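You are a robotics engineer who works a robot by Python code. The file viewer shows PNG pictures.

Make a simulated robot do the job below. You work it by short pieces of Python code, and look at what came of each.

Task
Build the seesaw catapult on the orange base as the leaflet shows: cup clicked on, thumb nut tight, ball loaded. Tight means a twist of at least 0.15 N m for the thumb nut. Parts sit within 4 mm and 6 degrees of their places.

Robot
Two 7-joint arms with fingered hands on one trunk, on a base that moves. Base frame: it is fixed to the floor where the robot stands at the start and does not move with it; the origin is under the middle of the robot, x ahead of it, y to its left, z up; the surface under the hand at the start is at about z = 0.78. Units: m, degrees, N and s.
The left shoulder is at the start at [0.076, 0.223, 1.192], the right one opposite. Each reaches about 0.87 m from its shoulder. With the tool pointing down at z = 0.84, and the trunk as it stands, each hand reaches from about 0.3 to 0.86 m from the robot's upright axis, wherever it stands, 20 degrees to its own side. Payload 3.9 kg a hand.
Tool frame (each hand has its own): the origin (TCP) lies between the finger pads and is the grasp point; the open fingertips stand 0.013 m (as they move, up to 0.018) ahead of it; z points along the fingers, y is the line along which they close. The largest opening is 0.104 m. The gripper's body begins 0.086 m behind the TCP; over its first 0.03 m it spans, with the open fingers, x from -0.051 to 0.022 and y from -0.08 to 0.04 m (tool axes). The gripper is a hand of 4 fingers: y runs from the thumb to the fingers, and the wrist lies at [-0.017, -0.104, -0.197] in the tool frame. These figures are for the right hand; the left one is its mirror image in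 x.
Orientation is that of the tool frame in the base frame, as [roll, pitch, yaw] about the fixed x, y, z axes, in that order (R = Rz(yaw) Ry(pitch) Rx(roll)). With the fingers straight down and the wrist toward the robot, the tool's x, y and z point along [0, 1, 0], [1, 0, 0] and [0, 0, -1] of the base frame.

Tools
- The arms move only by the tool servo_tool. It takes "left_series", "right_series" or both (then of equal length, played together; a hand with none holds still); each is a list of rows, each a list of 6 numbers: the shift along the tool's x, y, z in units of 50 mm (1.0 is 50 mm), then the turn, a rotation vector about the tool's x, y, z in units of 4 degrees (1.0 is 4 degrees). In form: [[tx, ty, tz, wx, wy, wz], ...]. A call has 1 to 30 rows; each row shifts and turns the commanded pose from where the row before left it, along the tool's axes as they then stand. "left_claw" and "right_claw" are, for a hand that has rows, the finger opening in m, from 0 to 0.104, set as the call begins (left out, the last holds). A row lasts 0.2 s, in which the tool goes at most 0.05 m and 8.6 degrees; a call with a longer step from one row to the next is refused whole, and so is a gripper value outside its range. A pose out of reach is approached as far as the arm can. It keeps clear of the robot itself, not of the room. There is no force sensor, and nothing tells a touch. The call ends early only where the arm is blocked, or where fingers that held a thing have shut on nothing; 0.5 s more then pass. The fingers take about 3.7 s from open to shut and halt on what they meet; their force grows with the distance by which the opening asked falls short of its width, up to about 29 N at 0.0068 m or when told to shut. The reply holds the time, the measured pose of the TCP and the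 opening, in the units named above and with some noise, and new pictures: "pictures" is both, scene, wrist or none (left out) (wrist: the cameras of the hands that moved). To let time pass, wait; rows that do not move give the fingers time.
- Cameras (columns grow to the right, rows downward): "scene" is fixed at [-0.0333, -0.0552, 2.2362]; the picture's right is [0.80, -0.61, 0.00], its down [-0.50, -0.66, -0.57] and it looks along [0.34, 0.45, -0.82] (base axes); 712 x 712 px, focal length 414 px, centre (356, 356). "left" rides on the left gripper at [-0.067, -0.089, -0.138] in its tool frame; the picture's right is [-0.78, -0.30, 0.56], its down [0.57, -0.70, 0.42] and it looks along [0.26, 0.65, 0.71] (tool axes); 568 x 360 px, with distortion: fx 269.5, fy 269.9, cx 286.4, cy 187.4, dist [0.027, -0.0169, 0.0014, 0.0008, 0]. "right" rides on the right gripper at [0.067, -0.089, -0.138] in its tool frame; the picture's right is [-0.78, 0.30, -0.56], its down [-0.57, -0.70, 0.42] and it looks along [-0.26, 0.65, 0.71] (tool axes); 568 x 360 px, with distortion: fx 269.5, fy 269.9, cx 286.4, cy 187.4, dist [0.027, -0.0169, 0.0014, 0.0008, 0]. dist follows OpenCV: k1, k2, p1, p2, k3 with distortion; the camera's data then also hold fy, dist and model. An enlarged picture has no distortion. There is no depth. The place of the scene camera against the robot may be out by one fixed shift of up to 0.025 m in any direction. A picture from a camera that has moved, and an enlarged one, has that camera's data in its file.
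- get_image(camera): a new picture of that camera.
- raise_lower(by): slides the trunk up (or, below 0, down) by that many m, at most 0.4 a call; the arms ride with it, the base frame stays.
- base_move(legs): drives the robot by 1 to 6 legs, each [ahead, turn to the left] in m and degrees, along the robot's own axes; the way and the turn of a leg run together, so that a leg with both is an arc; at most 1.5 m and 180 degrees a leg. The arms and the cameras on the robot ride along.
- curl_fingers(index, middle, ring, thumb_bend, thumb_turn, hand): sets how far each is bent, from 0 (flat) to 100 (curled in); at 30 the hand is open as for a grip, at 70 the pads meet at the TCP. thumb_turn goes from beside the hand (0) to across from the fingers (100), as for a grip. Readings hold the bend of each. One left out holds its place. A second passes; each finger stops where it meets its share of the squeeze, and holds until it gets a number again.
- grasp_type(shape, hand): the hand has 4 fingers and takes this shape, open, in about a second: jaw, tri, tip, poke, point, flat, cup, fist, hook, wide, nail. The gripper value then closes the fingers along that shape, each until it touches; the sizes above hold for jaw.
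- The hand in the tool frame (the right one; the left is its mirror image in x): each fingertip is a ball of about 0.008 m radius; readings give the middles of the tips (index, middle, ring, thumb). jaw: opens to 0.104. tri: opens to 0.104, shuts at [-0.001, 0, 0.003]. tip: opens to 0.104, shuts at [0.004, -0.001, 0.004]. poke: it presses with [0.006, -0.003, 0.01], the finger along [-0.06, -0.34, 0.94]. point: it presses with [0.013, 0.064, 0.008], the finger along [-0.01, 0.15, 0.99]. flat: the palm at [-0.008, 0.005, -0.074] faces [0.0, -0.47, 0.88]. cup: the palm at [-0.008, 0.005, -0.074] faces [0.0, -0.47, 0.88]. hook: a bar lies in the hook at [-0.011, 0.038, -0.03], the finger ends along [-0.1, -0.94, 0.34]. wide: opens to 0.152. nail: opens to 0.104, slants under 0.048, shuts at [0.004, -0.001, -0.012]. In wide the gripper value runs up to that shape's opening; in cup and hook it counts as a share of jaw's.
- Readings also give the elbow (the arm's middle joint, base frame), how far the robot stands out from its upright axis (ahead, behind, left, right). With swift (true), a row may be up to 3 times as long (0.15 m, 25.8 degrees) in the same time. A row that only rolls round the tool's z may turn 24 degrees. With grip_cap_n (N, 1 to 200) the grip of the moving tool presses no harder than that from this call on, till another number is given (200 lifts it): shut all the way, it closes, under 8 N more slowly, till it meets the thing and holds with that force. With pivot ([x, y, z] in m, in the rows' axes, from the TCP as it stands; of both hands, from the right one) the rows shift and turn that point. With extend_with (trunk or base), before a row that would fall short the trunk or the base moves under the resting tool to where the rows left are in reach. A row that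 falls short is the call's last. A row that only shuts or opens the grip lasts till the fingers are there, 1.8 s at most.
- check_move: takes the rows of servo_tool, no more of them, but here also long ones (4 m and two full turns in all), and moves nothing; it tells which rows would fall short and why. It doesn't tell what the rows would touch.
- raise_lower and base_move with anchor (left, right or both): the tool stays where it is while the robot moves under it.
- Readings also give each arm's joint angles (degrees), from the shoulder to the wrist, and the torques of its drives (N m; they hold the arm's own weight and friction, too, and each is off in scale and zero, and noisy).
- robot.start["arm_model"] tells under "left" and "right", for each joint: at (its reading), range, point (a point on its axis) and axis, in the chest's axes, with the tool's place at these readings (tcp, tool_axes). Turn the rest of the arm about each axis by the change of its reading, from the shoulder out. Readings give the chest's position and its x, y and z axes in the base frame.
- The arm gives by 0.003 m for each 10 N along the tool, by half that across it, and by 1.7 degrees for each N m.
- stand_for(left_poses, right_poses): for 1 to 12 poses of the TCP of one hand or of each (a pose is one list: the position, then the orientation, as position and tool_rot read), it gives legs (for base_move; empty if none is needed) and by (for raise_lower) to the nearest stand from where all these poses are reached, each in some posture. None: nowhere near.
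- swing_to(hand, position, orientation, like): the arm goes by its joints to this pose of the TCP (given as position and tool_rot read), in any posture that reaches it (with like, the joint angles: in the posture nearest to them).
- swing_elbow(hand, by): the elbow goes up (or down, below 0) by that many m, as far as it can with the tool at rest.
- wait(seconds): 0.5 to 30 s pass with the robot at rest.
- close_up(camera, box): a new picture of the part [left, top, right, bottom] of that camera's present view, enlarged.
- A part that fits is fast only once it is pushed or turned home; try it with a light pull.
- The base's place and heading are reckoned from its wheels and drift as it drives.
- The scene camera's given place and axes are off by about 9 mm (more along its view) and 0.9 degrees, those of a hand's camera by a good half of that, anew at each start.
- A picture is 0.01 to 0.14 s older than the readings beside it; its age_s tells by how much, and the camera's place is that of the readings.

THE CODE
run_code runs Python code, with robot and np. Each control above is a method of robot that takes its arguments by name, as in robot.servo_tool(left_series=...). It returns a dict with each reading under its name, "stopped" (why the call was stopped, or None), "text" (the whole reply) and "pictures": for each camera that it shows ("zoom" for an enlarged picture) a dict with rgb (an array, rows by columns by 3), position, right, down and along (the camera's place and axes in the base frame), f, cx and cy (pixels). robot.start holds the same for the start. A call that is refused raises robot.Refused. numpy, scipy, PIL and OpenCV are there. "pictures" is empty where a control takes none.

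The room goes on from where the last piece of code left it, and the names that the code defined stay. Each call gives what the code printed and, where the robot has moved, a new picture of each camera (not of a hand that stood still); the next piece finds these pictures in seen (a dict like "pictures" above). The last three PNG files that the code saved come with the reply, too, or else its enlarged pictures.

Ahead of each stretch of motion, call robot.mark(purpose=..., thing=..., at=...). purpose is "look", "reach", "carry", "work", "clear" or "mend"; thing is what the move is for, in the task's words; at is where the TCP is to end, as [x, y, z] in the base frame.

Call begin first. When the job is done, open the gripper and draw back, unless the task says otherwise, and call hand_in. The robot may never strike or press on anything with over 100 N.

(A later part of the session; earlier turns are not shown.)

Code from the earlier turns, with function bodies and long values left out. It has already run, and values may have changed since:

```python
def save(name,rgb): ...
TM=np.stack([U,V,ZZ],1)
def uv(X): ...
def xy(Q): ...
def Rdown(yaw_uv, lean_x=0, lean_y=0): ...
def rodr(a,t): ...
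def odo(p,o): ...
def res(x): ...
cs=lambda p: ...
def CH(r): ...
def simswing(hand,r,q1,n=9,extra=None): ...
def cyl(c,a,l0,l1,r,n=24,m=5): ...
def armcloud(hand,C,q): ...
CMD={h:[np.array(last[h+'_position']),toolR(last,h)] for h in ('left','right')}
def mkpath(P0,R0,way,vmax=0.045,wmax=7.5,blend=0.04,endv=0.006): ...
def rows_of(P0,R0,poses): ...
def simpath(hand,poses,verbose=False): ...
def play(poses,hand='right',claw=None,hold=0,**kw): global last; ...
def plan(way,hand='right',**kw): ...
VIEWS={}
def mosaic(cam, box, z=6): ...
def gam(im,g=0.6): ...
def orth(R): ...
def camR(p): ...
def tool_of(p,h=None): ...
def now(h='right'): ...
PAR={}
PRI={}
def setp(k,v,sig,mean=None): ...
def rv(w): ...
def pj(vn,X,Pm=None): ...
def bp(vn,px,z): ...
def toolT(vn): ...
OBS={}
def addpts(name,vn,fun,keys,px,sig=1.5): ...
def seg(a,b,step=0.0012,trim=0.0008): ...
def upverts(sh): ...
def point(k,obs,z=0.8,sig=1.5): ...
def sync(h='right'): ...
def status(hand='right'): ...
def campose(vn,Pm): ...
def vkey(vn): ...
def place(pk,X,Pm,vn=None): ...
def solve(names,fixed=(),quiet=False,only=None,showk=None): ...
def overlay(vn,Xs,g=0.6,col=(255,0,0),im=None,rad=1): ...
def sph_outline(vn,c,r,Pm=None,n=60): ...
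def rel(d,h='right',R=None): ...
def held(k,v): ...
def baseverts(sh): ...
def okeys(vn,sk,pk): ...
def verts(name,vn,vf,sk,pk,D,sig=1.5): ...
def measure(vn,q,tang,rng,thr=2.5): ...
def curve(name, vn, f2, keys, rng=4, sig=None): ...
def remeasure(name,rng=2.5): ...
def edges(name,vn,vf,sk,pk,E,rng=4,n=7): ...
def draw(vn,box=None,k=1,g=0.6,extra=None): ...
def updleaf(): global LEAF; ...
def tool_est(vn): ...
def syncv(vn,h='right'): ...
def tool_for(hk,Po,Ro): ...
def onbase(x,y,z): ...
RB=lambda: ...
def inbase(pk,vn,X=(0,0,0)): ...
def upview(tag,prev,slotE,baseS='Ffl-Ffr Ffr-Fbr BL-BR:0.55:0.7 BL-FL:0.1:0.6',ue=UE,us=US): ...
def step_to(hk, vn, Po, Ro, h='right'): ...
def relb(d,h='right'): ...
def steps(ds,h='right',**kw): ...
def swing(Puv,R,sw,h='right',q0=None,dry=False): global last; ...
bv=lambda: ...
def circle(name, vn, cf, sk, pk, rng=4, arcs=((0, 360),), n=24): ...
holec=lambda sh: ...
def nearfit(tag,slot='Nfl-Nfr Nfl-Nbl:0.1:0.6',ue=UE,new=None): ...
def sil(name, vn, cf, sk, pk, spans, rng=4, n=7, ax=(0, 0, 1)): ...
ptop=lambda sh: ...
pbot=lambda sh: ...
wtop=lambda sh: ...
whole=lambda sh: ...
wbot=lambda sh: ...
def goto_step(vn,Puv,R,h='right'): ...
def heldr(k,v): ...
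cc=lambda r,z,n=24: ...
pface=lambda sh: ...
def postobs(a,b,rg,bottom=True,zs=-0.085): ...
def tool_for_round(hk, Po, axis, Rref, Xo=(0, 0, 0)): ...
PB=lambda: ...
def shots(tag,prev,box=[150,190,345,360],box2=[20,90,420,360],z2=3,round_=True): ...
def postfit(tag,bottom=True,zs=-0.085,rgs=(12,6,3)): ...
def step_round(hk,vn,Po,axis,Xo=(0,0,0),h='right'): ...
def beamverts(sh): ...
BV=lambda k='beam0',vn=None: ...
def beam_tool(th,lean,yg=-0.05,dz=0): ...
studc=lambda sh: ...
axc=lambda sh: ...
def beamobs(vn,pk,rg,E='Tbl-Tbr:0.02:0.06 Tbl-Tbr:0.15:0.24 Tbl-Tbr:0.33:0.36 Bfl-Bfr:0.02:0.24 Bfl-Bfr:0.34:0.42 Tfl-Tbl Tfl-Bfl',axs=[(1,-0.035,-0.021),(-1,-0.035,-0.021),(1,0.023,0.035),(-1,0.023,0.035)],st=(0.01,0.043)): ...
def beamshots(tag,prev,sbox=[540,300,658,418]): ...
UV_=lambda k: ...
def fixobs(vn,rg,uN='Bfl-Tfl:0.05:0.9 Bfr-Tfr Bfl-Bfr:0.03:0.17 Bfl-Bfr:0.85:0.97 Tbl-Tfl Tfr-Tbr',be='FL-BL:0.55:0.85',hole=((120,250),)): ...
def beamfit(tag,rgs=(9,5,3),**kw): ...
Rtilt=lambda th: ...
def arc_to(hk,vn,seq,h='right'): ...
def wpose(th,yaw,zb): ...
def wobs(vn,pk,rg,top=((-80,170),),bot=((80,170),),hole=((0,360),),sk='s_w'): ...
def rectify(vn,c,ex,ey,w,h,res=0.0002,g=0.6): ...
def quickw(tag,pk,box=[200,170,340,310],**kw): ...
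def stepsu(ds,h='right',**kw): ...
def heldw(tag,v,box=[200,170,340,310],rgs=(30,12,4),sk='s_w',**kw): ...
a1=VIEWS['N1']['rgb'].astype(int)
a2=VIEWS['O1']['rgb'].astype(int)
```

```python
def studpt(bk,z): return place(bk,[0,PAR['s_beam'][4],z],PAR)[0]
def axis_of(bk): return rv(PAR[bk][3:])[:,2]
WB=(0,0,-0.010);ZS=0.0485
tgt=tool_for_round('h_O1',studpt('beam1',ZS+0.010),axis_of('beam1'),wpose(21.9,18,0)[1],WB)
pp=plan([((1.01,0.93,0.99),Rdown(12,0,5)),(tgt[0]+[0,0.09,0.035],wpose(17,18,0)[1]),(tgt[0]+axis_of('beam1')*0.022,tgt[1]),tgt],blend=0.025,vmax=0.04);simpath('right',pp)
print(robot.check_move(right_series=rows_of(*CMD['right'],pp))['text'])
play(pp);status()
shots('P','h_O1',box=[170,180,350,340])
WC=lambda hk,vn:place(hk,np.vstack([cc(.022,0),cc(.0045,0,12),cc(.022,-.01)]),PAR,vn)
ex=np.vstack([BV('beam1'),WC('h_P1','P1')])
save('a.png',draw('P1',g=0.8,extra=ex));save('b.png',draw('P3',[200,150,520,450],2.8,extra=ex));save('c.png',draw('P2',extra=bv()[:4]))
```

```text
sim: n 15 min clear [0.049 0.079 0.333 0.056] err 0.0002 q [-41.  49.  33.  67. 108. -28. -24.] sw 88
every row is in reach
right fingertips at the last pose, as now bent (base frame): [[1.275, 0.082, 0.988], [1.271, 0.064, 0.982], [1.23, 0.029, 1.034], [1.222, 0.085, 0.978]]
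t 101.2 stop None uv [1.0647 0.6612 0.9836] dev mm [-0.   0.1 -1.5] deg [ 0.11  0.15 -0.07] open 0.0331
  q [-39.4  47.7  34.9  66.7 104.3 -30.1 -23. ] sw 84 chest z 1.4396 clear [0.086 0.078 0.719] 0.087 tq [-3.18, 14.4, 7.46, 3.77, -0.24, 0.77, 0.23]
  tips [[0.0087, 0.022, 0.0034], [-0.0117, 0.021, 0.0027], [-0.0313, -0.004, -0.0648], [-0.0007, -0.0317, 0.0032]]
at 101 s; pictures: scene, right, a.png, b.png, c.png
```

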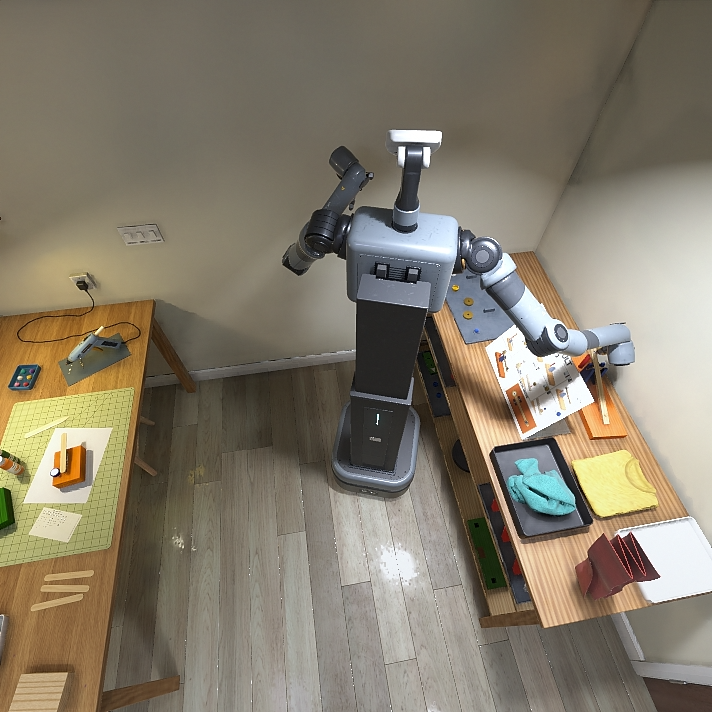

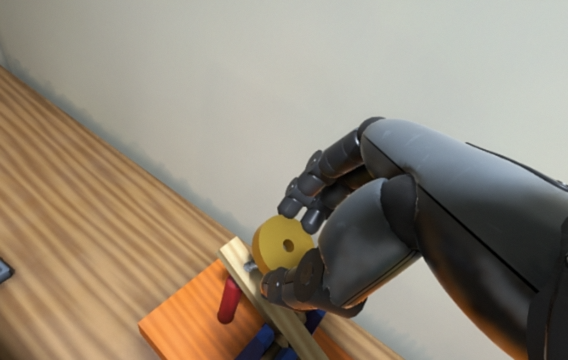

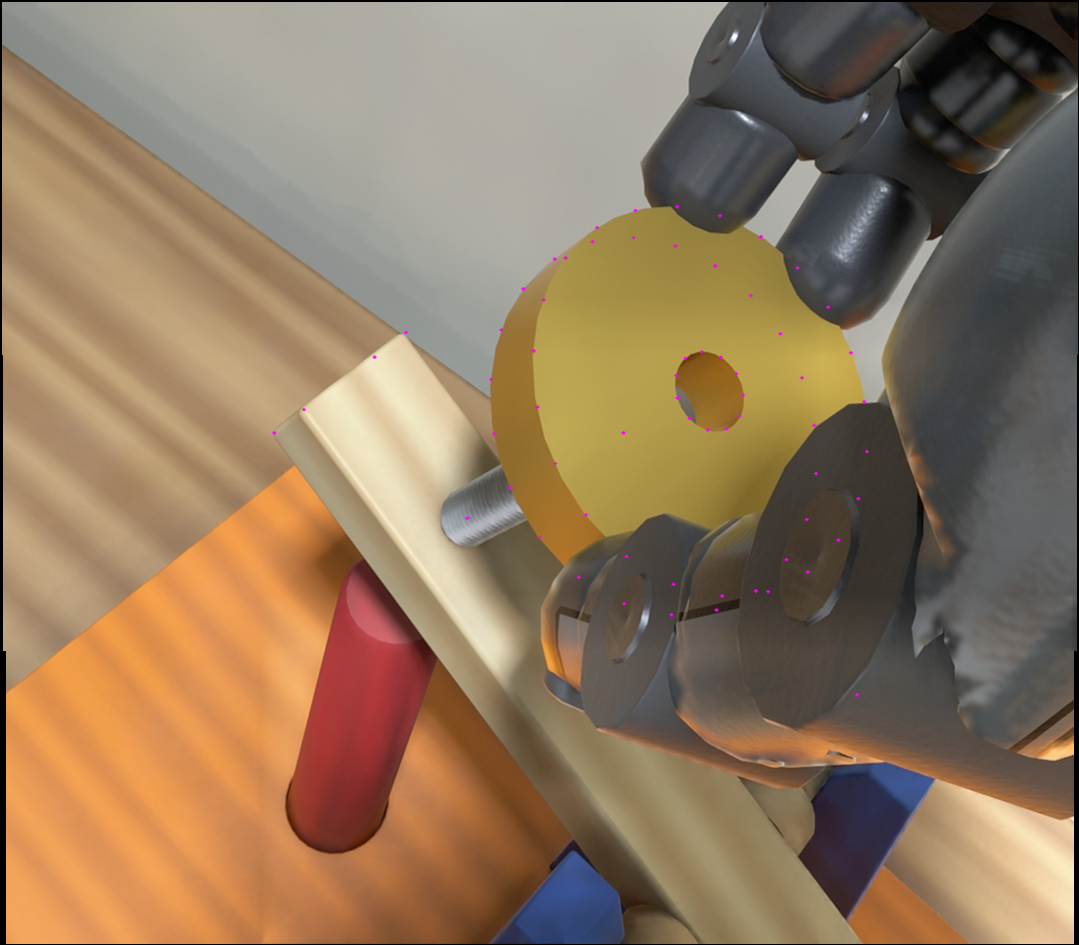

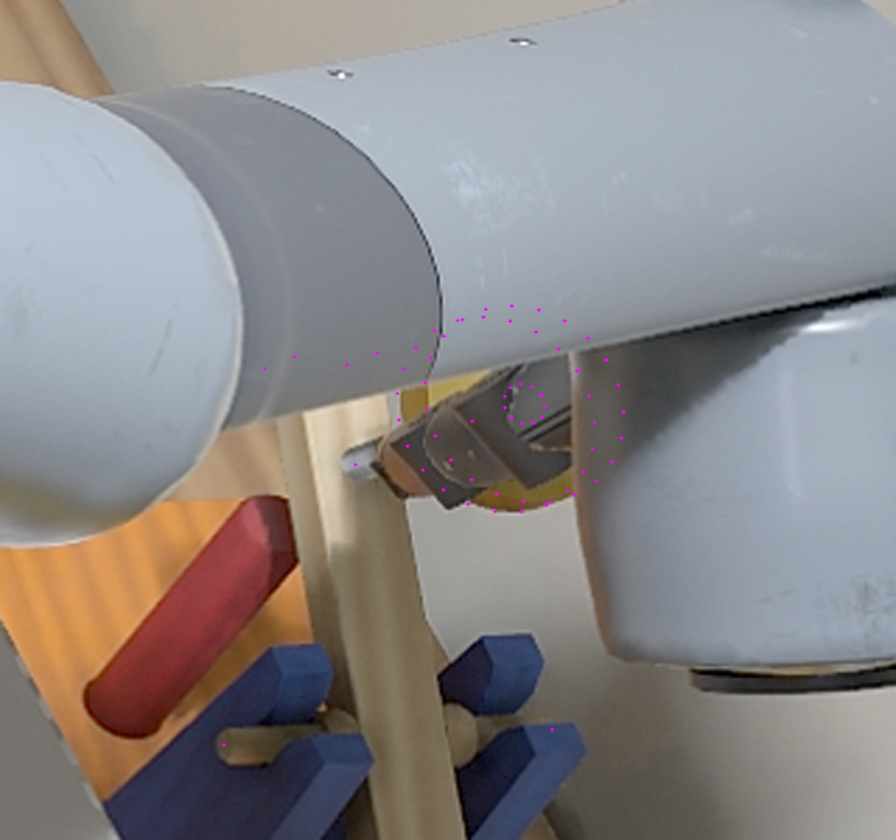

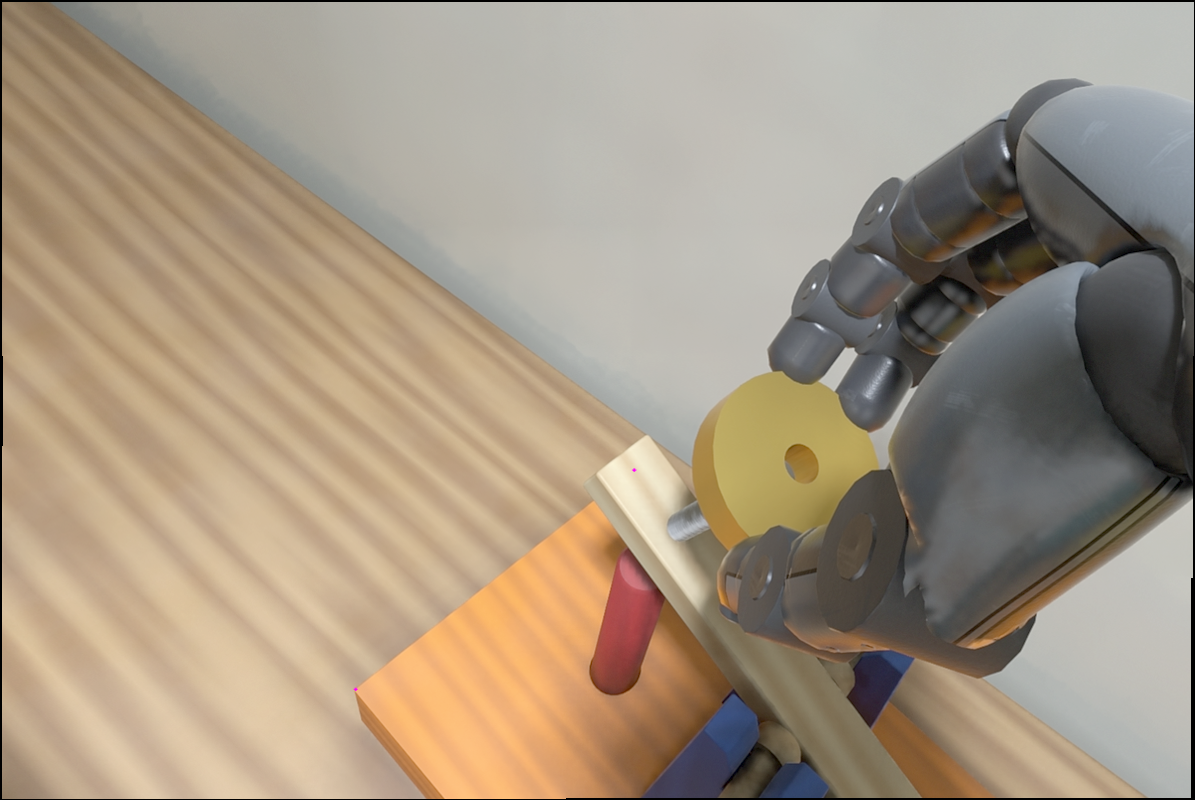

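```python
def inobj(bk,pk,vn,X=(0,0,0)):
    Q=place(pk,np.array([X,np.add(X,[0,0,1])]),PAR,vn);Q=(Q-PAR[bk][:3])@rv(PAR[bk][3:]);return Q[0],np.degrees((Q[1]-Q[0])[:2])
def onstud(bk,hk,vn,X=WB):
    q,t=inobj(bk,hk,vn,X);q=1000*(q-[0,PAR['s_beam'][4],ZS]);print('underside rel. stud tip mm',np.round(q,2),'tilt',np.round(t,2));return q
def wfit(tag,bk,rgs=(12,5,3),st=(0.007,0.015),E='Tfl-Tbl Tbl-Tbr:0.01:0.06 Bfl-Bfr:0.01:0.22',free=False,sarcs=None,sk='s_w',X=WB,top=((50,150),(-75,-50)),bot=((80,150),),be='FL-BL:0.05:0.65 FL-FR:0.02:0.1'):
    a,b,c=tag+'1',tag+'3',tag+'2';hk='h_'+a
    for rg in rgs:
        N=wobs(a,hk,min(rg,8),top=top,bot=bot,sk=sk)+beamobs(a,bk,rg,E=E,axs=None,st=st)+['be_'+c];edges(N[-1],c,baseverts,'s_base','base',be,min(rg,7))
        if sarcs and rg<10:
            for i,(cf,ar) in enumerate(sarcs): N.append('ws%d_'%i+b);circle(N[-1],b,cf,sk,hk,2.5,arcs=ar,n=48)
        solve(N,only=[hk,vkey(a)]+([bk] if free else []),quiet=rg>3)
    q=onstud(bk,hk,a,X);save('a.png',draw(a,[200,100,1000,750],g=0.8));save('b.png',draw(b,[230,200,480,420],3.2));return q
wfit('P','beam1',sarcs=[(wtop,((-135,-85),))])
solve(list(OBS),showk=['beam1','s_w','h_P1']);onstud('beam1','h_P1','P1')
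```

```text
h_P1 [-0.0032 -0.0012 -0.0052 -0.0197  0.0143 -0.    ] +- [ 0.3  0.2  0.4  9.1 12.2  0.1]
  v_r101.2 [ 0.0003 -0.0001 -0.     -0.0003 -0.0002 -0.0005] +- [0.4 0.3 0.3 1.  1.2 1.3]
  med res {'h_P1o_P1': 0.22, 'h_P1i_P1': 0.5, 'h_P1b_P1': 0.66, 'bme_P1': 0.63, 'bms_P1': 0.2, 'be_P2': 0.12, 'ws0_P3': 0.61}
underside rel. stud tip mm [ 0.12 -0.75  8.86] tilt [0.36 0.39]
  beam1 [ 1.0584  0.6298  0.8926  0.3826 -0.0161 -0.1059] +- [ 0.6  0.4  0.8  3.  11.4  1.9]
  h_P1 [-0.0032 -0.0012 -0.0052 -0.0205  0.0152 -0.    ] +- [ 0.6  0.5  0.9  9.1 12.4  0.1]
  s_w [0.022  0.0045 0.0101] +- [0.1 0.  0.1]
  med res {'k_0': 4.09, 'k_1': 4.61, 'k_2': 2.26, 'k_3': 2.23, 'p_w3_d2': 3.75, 'h_O1b_O1': 0.19, 'h_P1o_P1': 0.19, 'h_P1i_P1': 0.14, 'h_P1b_P1': 0.51, 'bme_P1': 0.32, 'bms_P1': 0.19, 'be_P2': 0.14, 'ws0_P3': 0.59}
underside rel. stud tip mm [ 0.39 -0.71  8.94] tilt [0.69 0.5 ]
at 101 s; pictures: a.png, b.png
```

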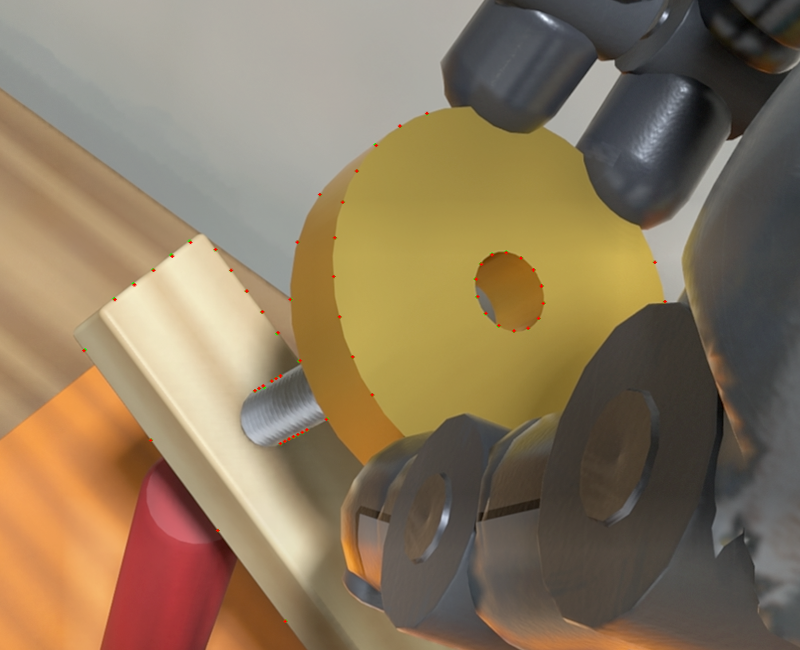

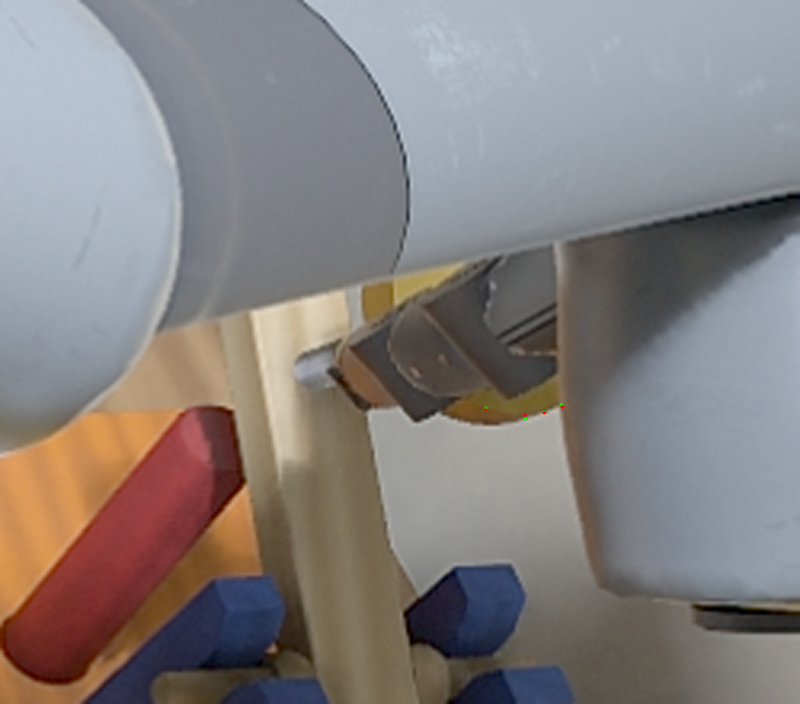

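```python
OBS.pop('ws0_P3')
def stepsk(bk,ds,h='right',**kw):
    Rk=rv(PAR[bk][3:]);return stepsu([Rk@np.array(d,float) for d in ds],h,**kw)
stepsk('beam1',[(-0.25,0.7,-3),(-0.25,0.7,-5.5),(-0.25,0.7,-7.5)]);status()
shots('Q','h_P1',box=[170,180,350,340]);q=wfit('Q','beam1',st=(0.0065,0.010))
```

```text
t 102.2 stop None uv [1.0646 0.6652 0.9787] dev mm [-0.2  0.5  0.3] deg [ 0.09 -0.02  0.05] open 0.0333
  q [-38.4  47.5  34.3  66.1 103.9 -29.7 -23.3] sw 84 chest z 1.4396 clear [0.082 0.078 0.717] 0.084 tq [-2.27, 13.42, 7.89, 3.77, -0.09, 0.6, 0.17]
  tips [[0.0087, 0.022, 0.0034], [-0.0117, 0.021, 0.0027], [-0.0313, -0.004, -0.0648], [-0.0007, -0.0317, 0.0032]]
  h_Q1 [-0.0031 -0.0016 -0.0052 -0.0192  0.0193 -0.    ] +- [ 0.3  0.2  0.5  9.1 12.8  0.1]
  v_r102.2 [-0.0002 -0.0002 -0.0003  0.0005  0.0008 -0.0002] +- [0.4 0.3 0.3 1.1 1.2 1.3]
  med res {'h_Q1o_Q1': 0.13, 'h_Q1i_Q1': 0.12, 'h_Q1b_Q1': 0.28, 'bme_Q1': 0.36, 'bms_Q1': 0.15, 'be_Q2': 0.2}
underside rel. stud tip mm [-0.53  0.59  2.51] tilt [0.92 0.64]
at 102 s; pictures: scene, right, a.png, b.png
```

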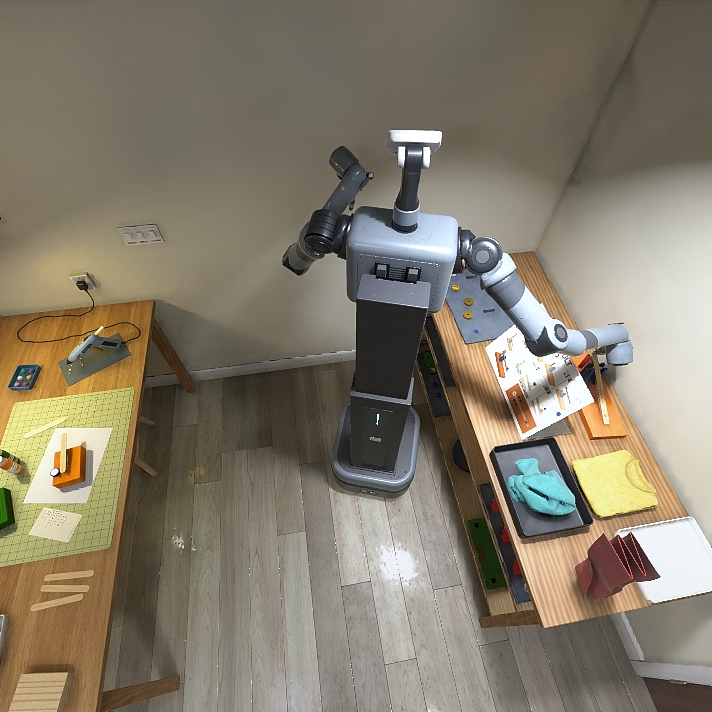

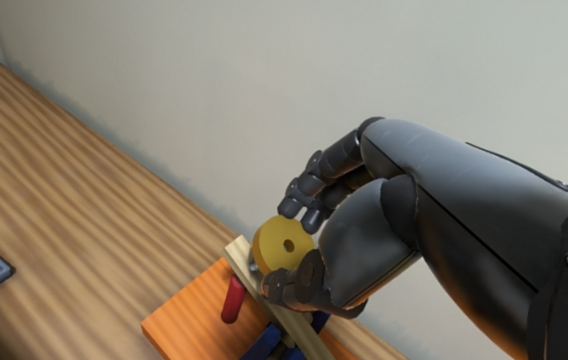

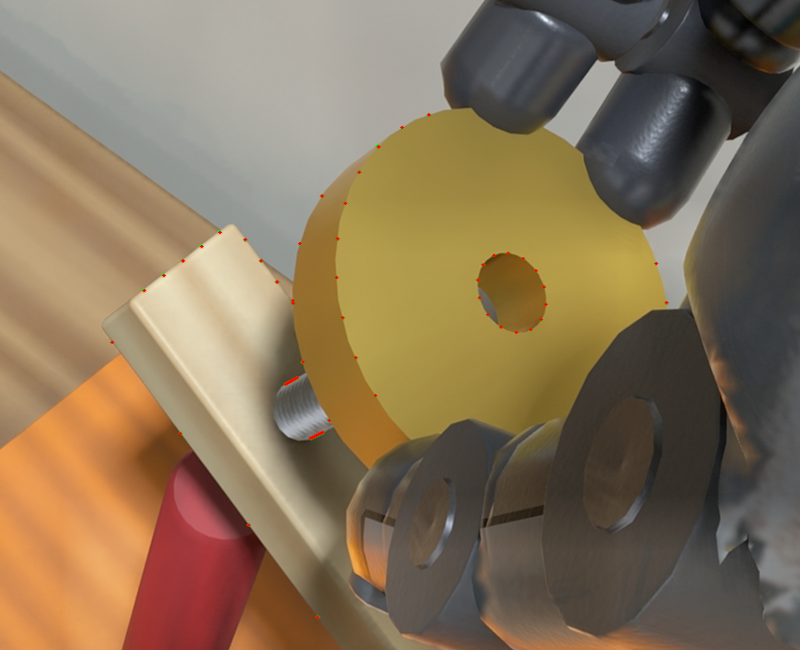

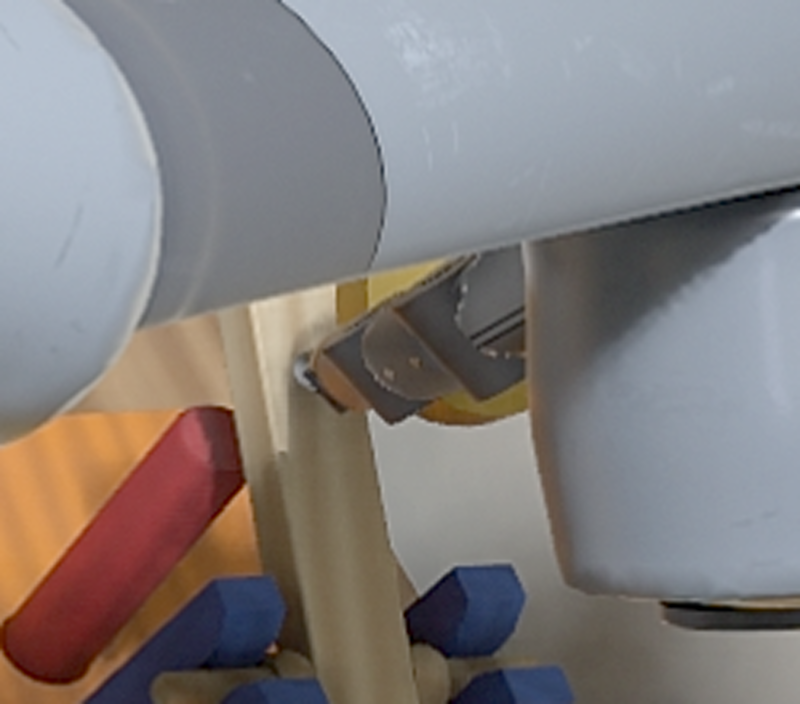

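```python
stepsk('beam1',[(0.4,-0.4,-z) for z in (1.5,3.5,6,9,11.5)]);status()
shots('R','h_Q1',box=[170,180,350,340])
def newbeam(k,src): setp(k,PAR[src],[.0006,.0006,.0004,.05,.004,.01])
newbeam('beam2','beam1');save('c.png',draw('R1',[200,100,1000,750],g=0.8,extra=BV('beam1')))
q=wfit('R','beam2',st=None,E='Tfl-Tbl Bfl-Bfr:0.01:0.2',free=True);print(inbase('beam2',None))
```

```text
t 103.4 stop None uv [1.0667 0.6695 0.9688] dev mm [1.1 1.  1.3] deg [-0.02  0.14 -0.06] open 0.0333
  q [-36.   47.   33.9  63.7 103.8 -30.1 -25.1] sw 82 chest z 1.4397 clear [0.076 0.076 0.712] 0.077 tq [-2.62, 14.24, 6.95, 4.35, -0.18, 0.73, 0.24]
  tips [[0.0087, 0.022, 0.0034], [-0.0117, 0.021, 0.0027], [-0.0313, -0.004, -0.0648], [-0.0007, -0.0317, 0.0032]]
  beam2 [ 1.0587  0.63    0.8927  0.3823 -0.0161 -0.1063] +- [ 0.4  0.3  0.4 17.9  4.   8.3]
  h_R1 [-0.0031 -0.0016 -0.0052 -0.0192  0.02   -0.    ] +- [ 0.3  0.2  0.5  9.1 12.8  0.1]
  v_r103.4 [-0.0007 -0.0012 -0.0007 -0.0017  0.0011 -0.0006] +- [0.4 0.4 0.6 1.2 1.3 1.4]
  med res {'h_R1o_R1': 0.15, 'h_R1i_R1': 0.18, 'h_R1b_R1': 0.32, 'bme_R1': 0.18, 'be_R2': 0.11}
underside rel. stud tip mm [ 0.36 -0.68 -8.26] tilt [0.91 0.59]
(array([-0.93,  0.02, 84.13]), array([21.92,  0.22, -0.09]))
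at 103 s; pictures: scene, right, c.png, a.png, b.png
```

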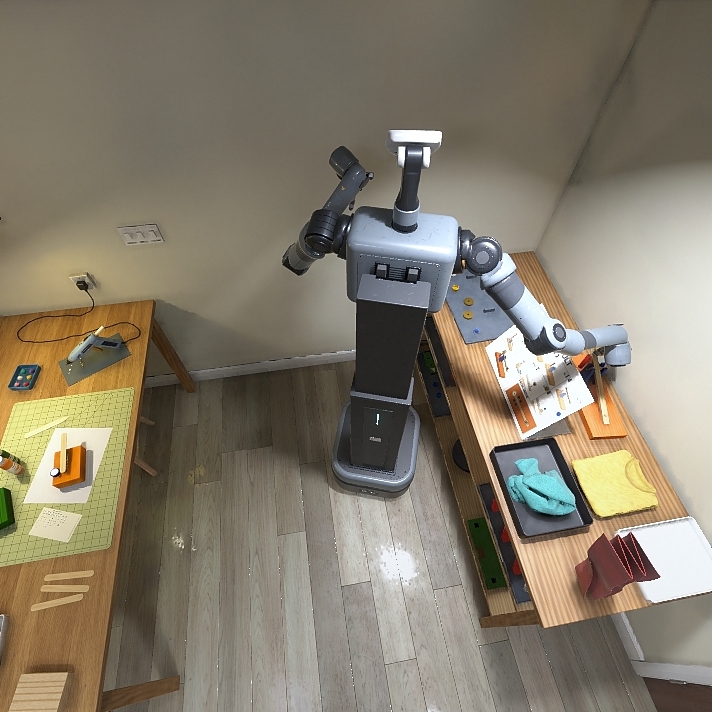

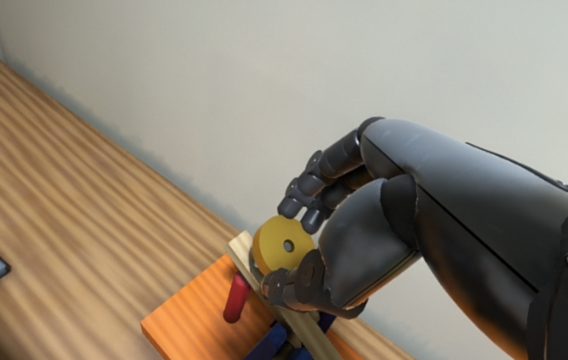

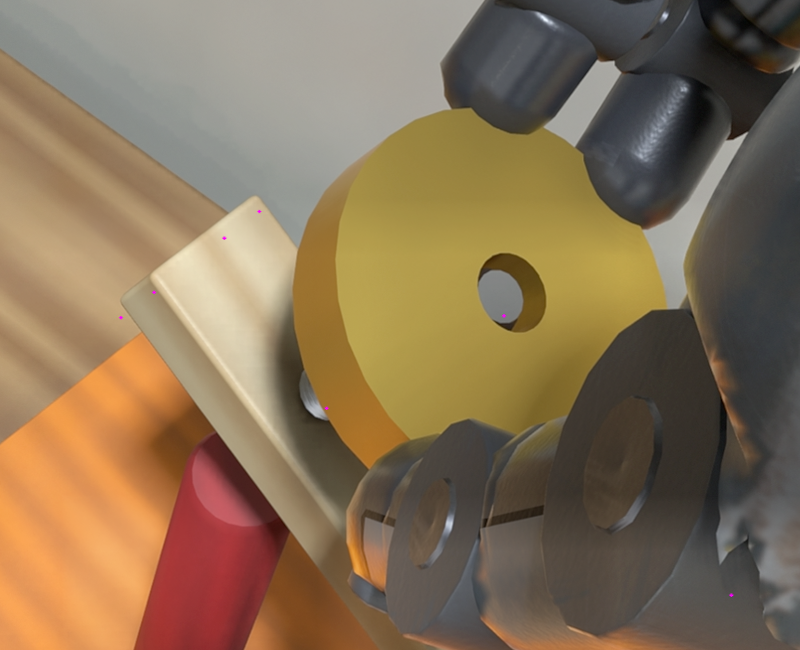

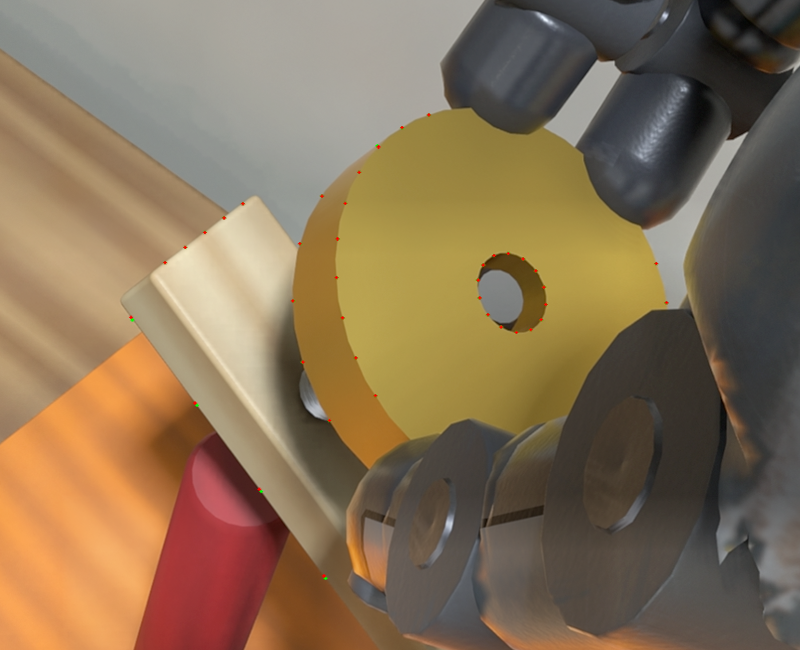

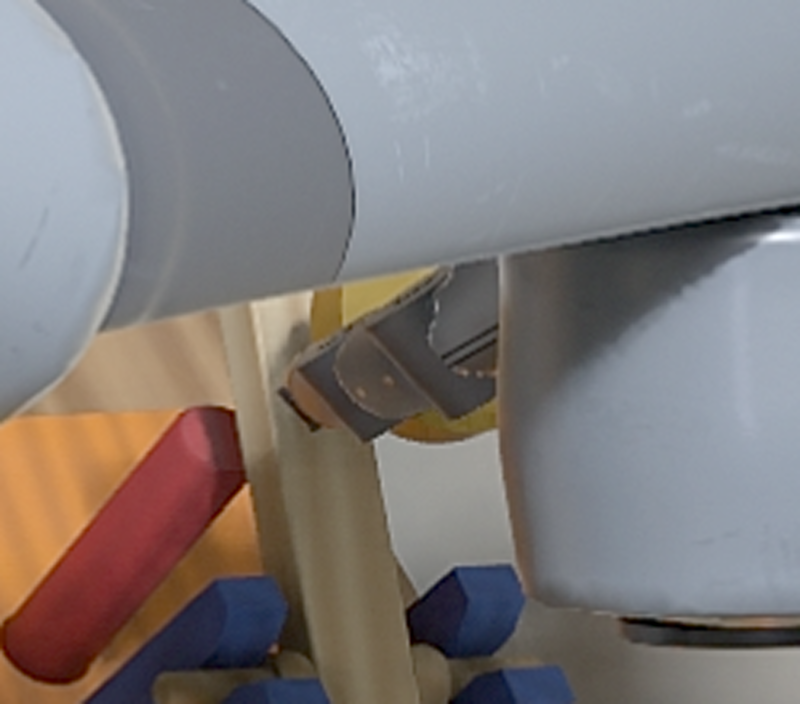

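```python
stepsk('beam2',[(-0.3,0.5,-z) for z in (4,10,17,24,29.5,33)]);status()
shots('S','h_R1',box=[170,180,350,340]);newbeam('beam3','beam2')
q=wfit('S','beam3',st=(0.022,0.043),E='Tfl-Tbl Bfl-Bfr:0.01:0.03',free=True,bot=((125,160),));print(inbase('beam3',None))
```

```text
t 104.9 stop None uv [1.0674 0.6803 0.9368] dev mm [ 0.8 -0.9 -0.4] deg [ 0.11  0.12 -0.01] open 0.0332
  q [-29.3  45.6  33.2  56.8 103.3 -30.8 -30.5] sw 78 chest z 1.4397 clear [0.06  0.074 0.699] 0.062 tq [-0.77, 14.81, 6.22, 4.39, -0.04, 0.53, 0.13]
  tips [[0.0087, 0.022, 0.0034], [-0.0105, 0.021, 0.0039], [-0.0313, -0.004, -0.0648], [0.0004, -0.0312, 0.0031]]
  beam3 [ 1.0584  0.6304  0.8927  0.3859 -0.0163 -0.1018] +- [0.4 0.3 0.4 3.7 4.  6.4]
  h_S1 [-0.0034 -0.001  -0.0053 -0.011   0.0176 -0.    ] +- [ 0.3  0.2  0.5 10.4 13.6  0.1]
  v_r104.9 [-0.0001  0.0004  0.0002  0.0007  0.0002  0.0002] +- [0.4 0.4 0.6 1.3 1.3 1.4]
  med res {'h_S1o_S1': 0.07, 'h_S1i_S1': 0.22, 'h_S1b_S1': 0.3, 'bme_S1': 0.14, 'bms_S1': 0.37, 'be_S2': 0.12}
underside rel. stud tip mm [  0.58  -0.02 -41.96] tilt [1.03 0.23]
(array([-1.33,  0.35, 84.12]), array([22.13,  0.22,  0.17]))
at 105 s; pictures: scene, right, a.png, b.png
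```

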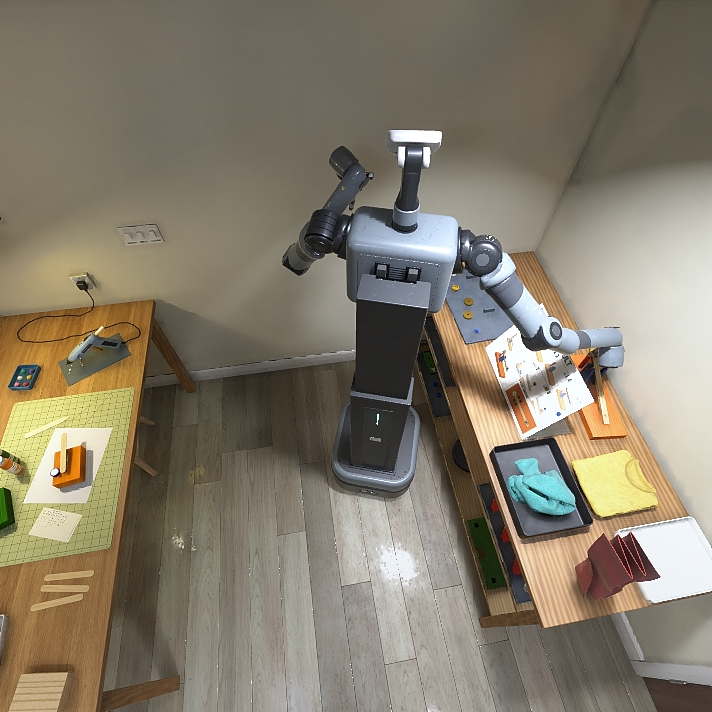

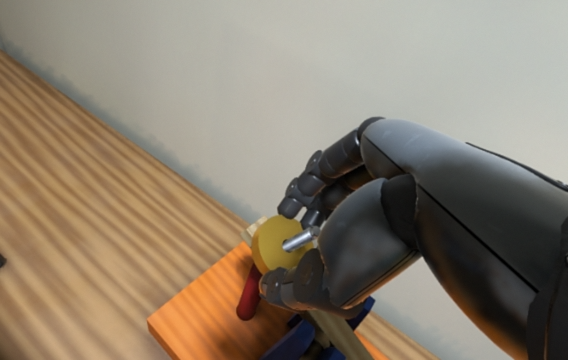

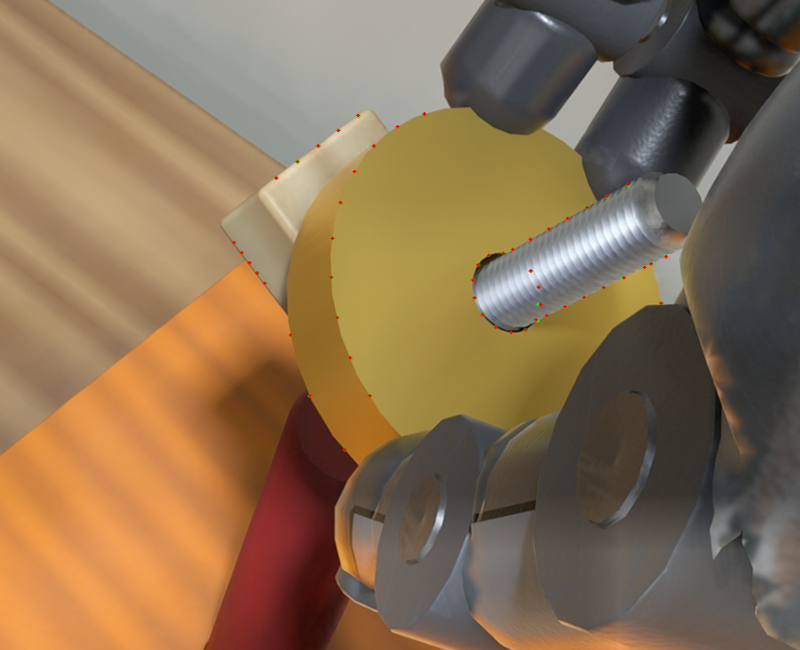

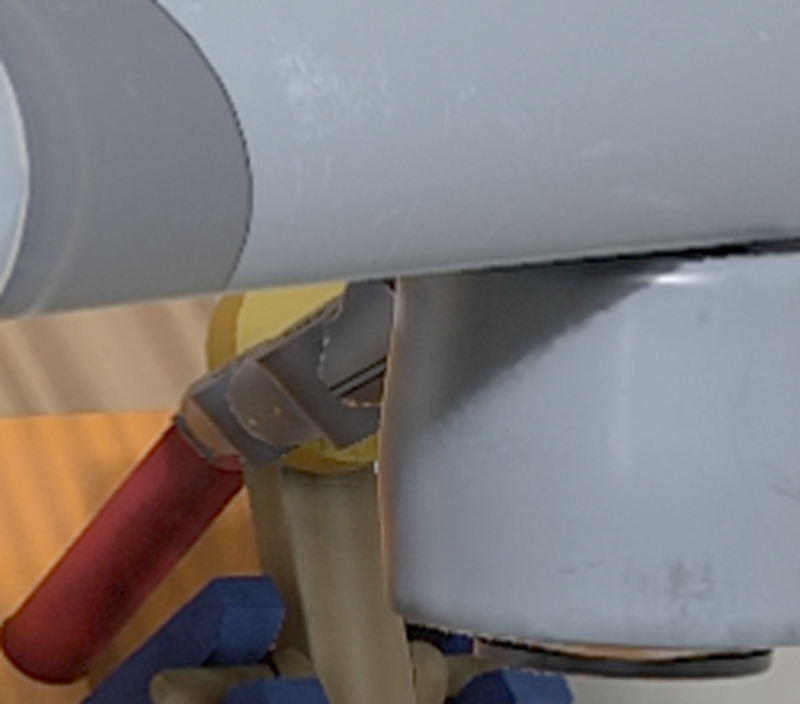

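```python
def about(c,axis,angs,h='right',shift=None):
    P0=uv(CMD[h][0]);out=[]
    for i,a_ in enumerate(angs):
        Rr=rodr(np.array(axis,float),np.radians(a_));out.append((xy(c+Rr@(P0-c)+(0 if shift is None else np.array(shift[i]))),TM@Rr@TM.T@CMD[h][1]))
    return out
off=uv(CMD['right'][0])-tool_est('S1')[0]
angs=-np.array([1,3,6,9,12,15,17.5,19.5,21,21.9])
pp=about(onbase(0,0,0.084)+off,RB()[:,0],angs,shift=[RB()@[0.0005*k,-0.0002*k,0] for k in np.linspace(0.1,1,10)]);simpath('right',pp)
robot.mark(purpose='work',thing='first weight and beam',at=list(pp[-1][0]))
play(pp);status()
shots('T','h_S1',box=[170,180,350,340]);setp('beam4',np.r_[onbase(-0.0005,0,0.084),PAR['base'][3:]],[.001,.0006,.0004,.05,.004,.01])
q=wfit('T','beam4',st=(0.022,0.043),E='Tfl-Tbl Bfl-Bfr:0.01:0.03',free=True,bot=((125,160),),be='FL-BL:0.05:0.8 FL-FR:0.02:0.25');print(inbase('beam4',None))
save('b.png',draw('T3',[150,200,550,710],1.8,extra=BV('beam4')))
```

```text
sim: n 10 min clear [0.033 0.073 0.662 0.043] err 0.0003 q [-30.  52.  10.  65.  52. -22.  25.] sw 85
t 107.2 stop None uv [1.0682 0.6936 0.9157] dev mm [-0.2 -0.2  1. ] deg [ 0.13  0.25 -0.14] open 0.033
  q [-30.4  53.9   7.8  64.7  53.7 -21.   26. ] sw 88 chest z 1.4403 clear [0.032 0.074 0.662] 0.042 tq [0.37, 13.78, 6.65, 2.17, -0.84, 0.64, 0.23]
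  tips [[0.0087, 0.022, 0.0034], [-0.0105, 0.021, 0.0039], [-0.0313, -0.004, -0.0648], [0.0004, -0.0312, 0.0031]]
  beam4 [ 1.0593  0.6304  0.8925  0.0185  0.0004 -0.1041] +- [0.6 0.2 0.4 3.8 4.  7.4]
  h_T1 [-0.0033 -0.0012 -0.0052  0.0076  0.0199 -0.    ] +- [ 0.3  0.2  0.6 10.2 13.4  0.1]
  v_r107.2 [-0.0001  0.0005  0.0003  0.0007 -0.      0.0001] +- [0.4 0.4 0.6 1.3 1.3 1.4]
  med res {'h_T1o_T1': 0.13, 'h_T1i_T1': 0.23, 'h_T1b_T1': 0.15, 'bme_T1': 0.27, 'bms_T1': 0.47, 'be_T2': 0.15}
underside rel. stud tip mm [ -0.87   0.52 -41.42] tilt [1.82 0.04]
(array([-0.4 ,  0.5 , 83.95]), array([1.07, 0.06, 0.11]))
at 107 s; pictures: scene, right, a.png, b.png
```

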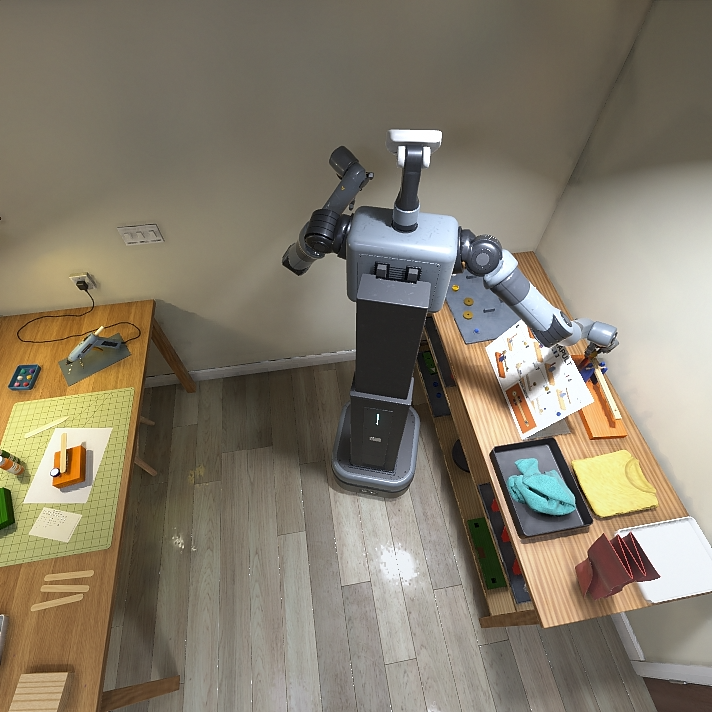

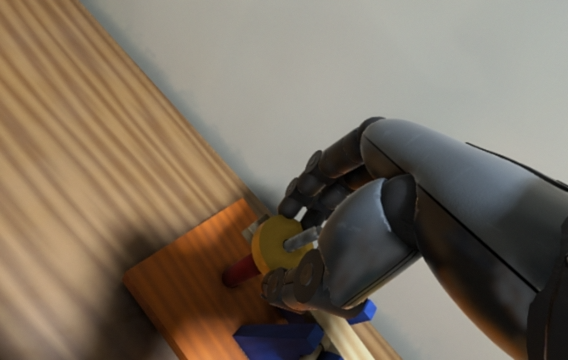

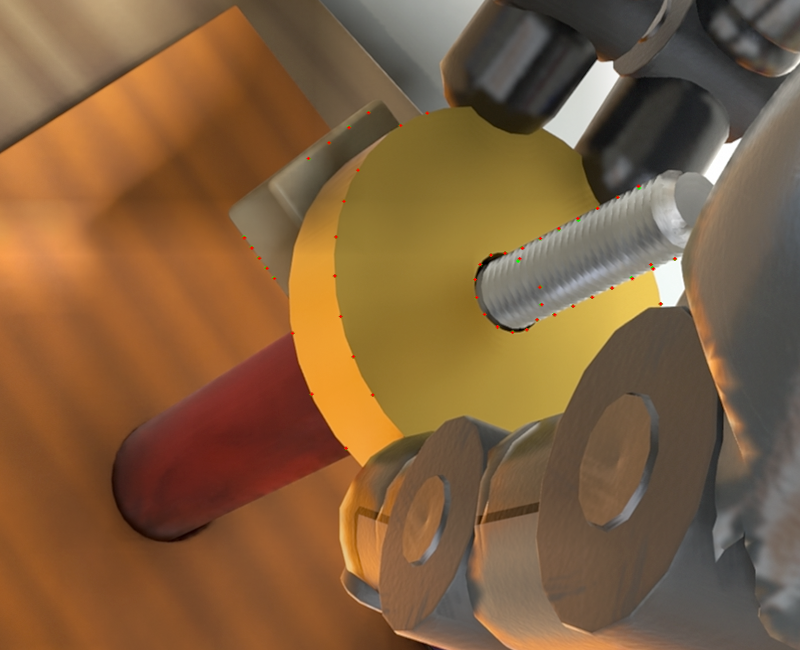

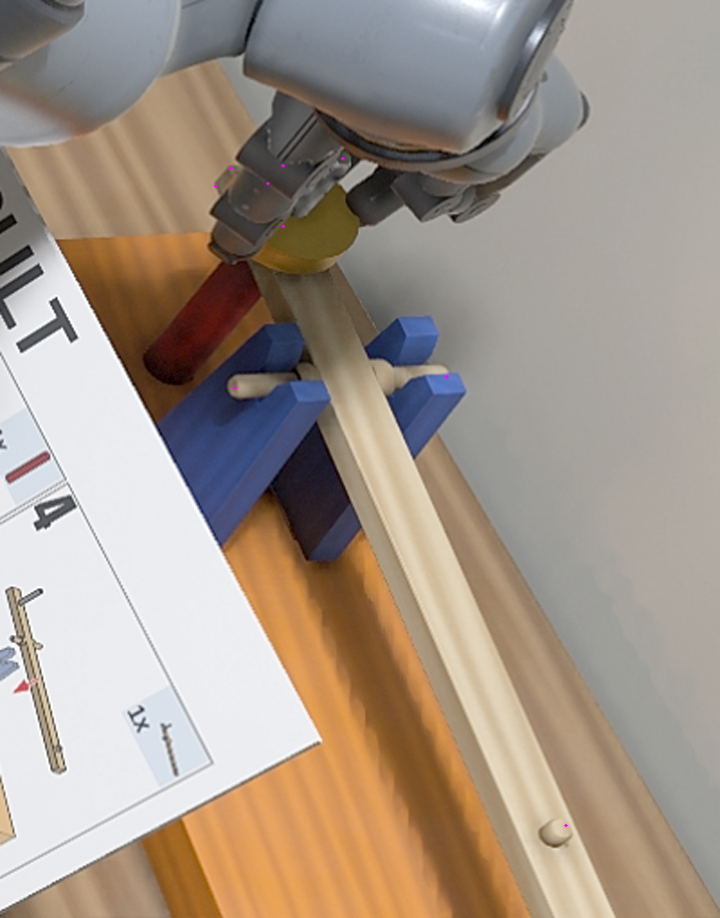

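```python
for n in [n for n in OBS if n[-3:] in ('_T1','_T2','_S1','_S2')]: OBS.pop(n)
robot.mark(purpose='clear',thing='first weight',at=list(xy([1.068,0.694,0.975])))
stepsu([(0,0,z) for z in (-1,-1,-1,2,12,30,48,60)],claw=0.058);status()
shots('U',None,box=[170,180,350,340])
setp('wA',np.r_[onbase(-0.0005,0.062,0.1),0,0,0],[.003]*3+[.01,.01,1e-4]);PAR['beam4'][:]=PRI['beam4'][0]
ex=np.vstack([BV('beam4'),WC('wA',None)])
save('a.png',draw('U1',g=0.8,extra=ex));save('b.png',draw('U3',[150,200,550,710],1.8,extra=ex))
```

```text
t 109.1 stop None uv [1.0683 0.6955 0.9744] dev mm [-0.1  1.7 -0.3] deg [ 0.14  0.24 -0.14] open 0.058
  q [-40.3  57.7  14.3  76.2  52.6 -25.5  32.4] sw 92 chest z 1.4403 clear [0.073 0.073 0.662] 0.083 tq [-0.12, 12.52, 7.39, 1.67, -0.68, 0.71, 0.1]
  tips [[0.0105, 0.0364, 0.0037], [-0.0108, 0.0372, 0.0036], [-0.0301, -0.0068, -0.0549], [-0.0008, -0.038, 0.0031]]
at 109 s; pictures: scene, right, a.png, b.png
```

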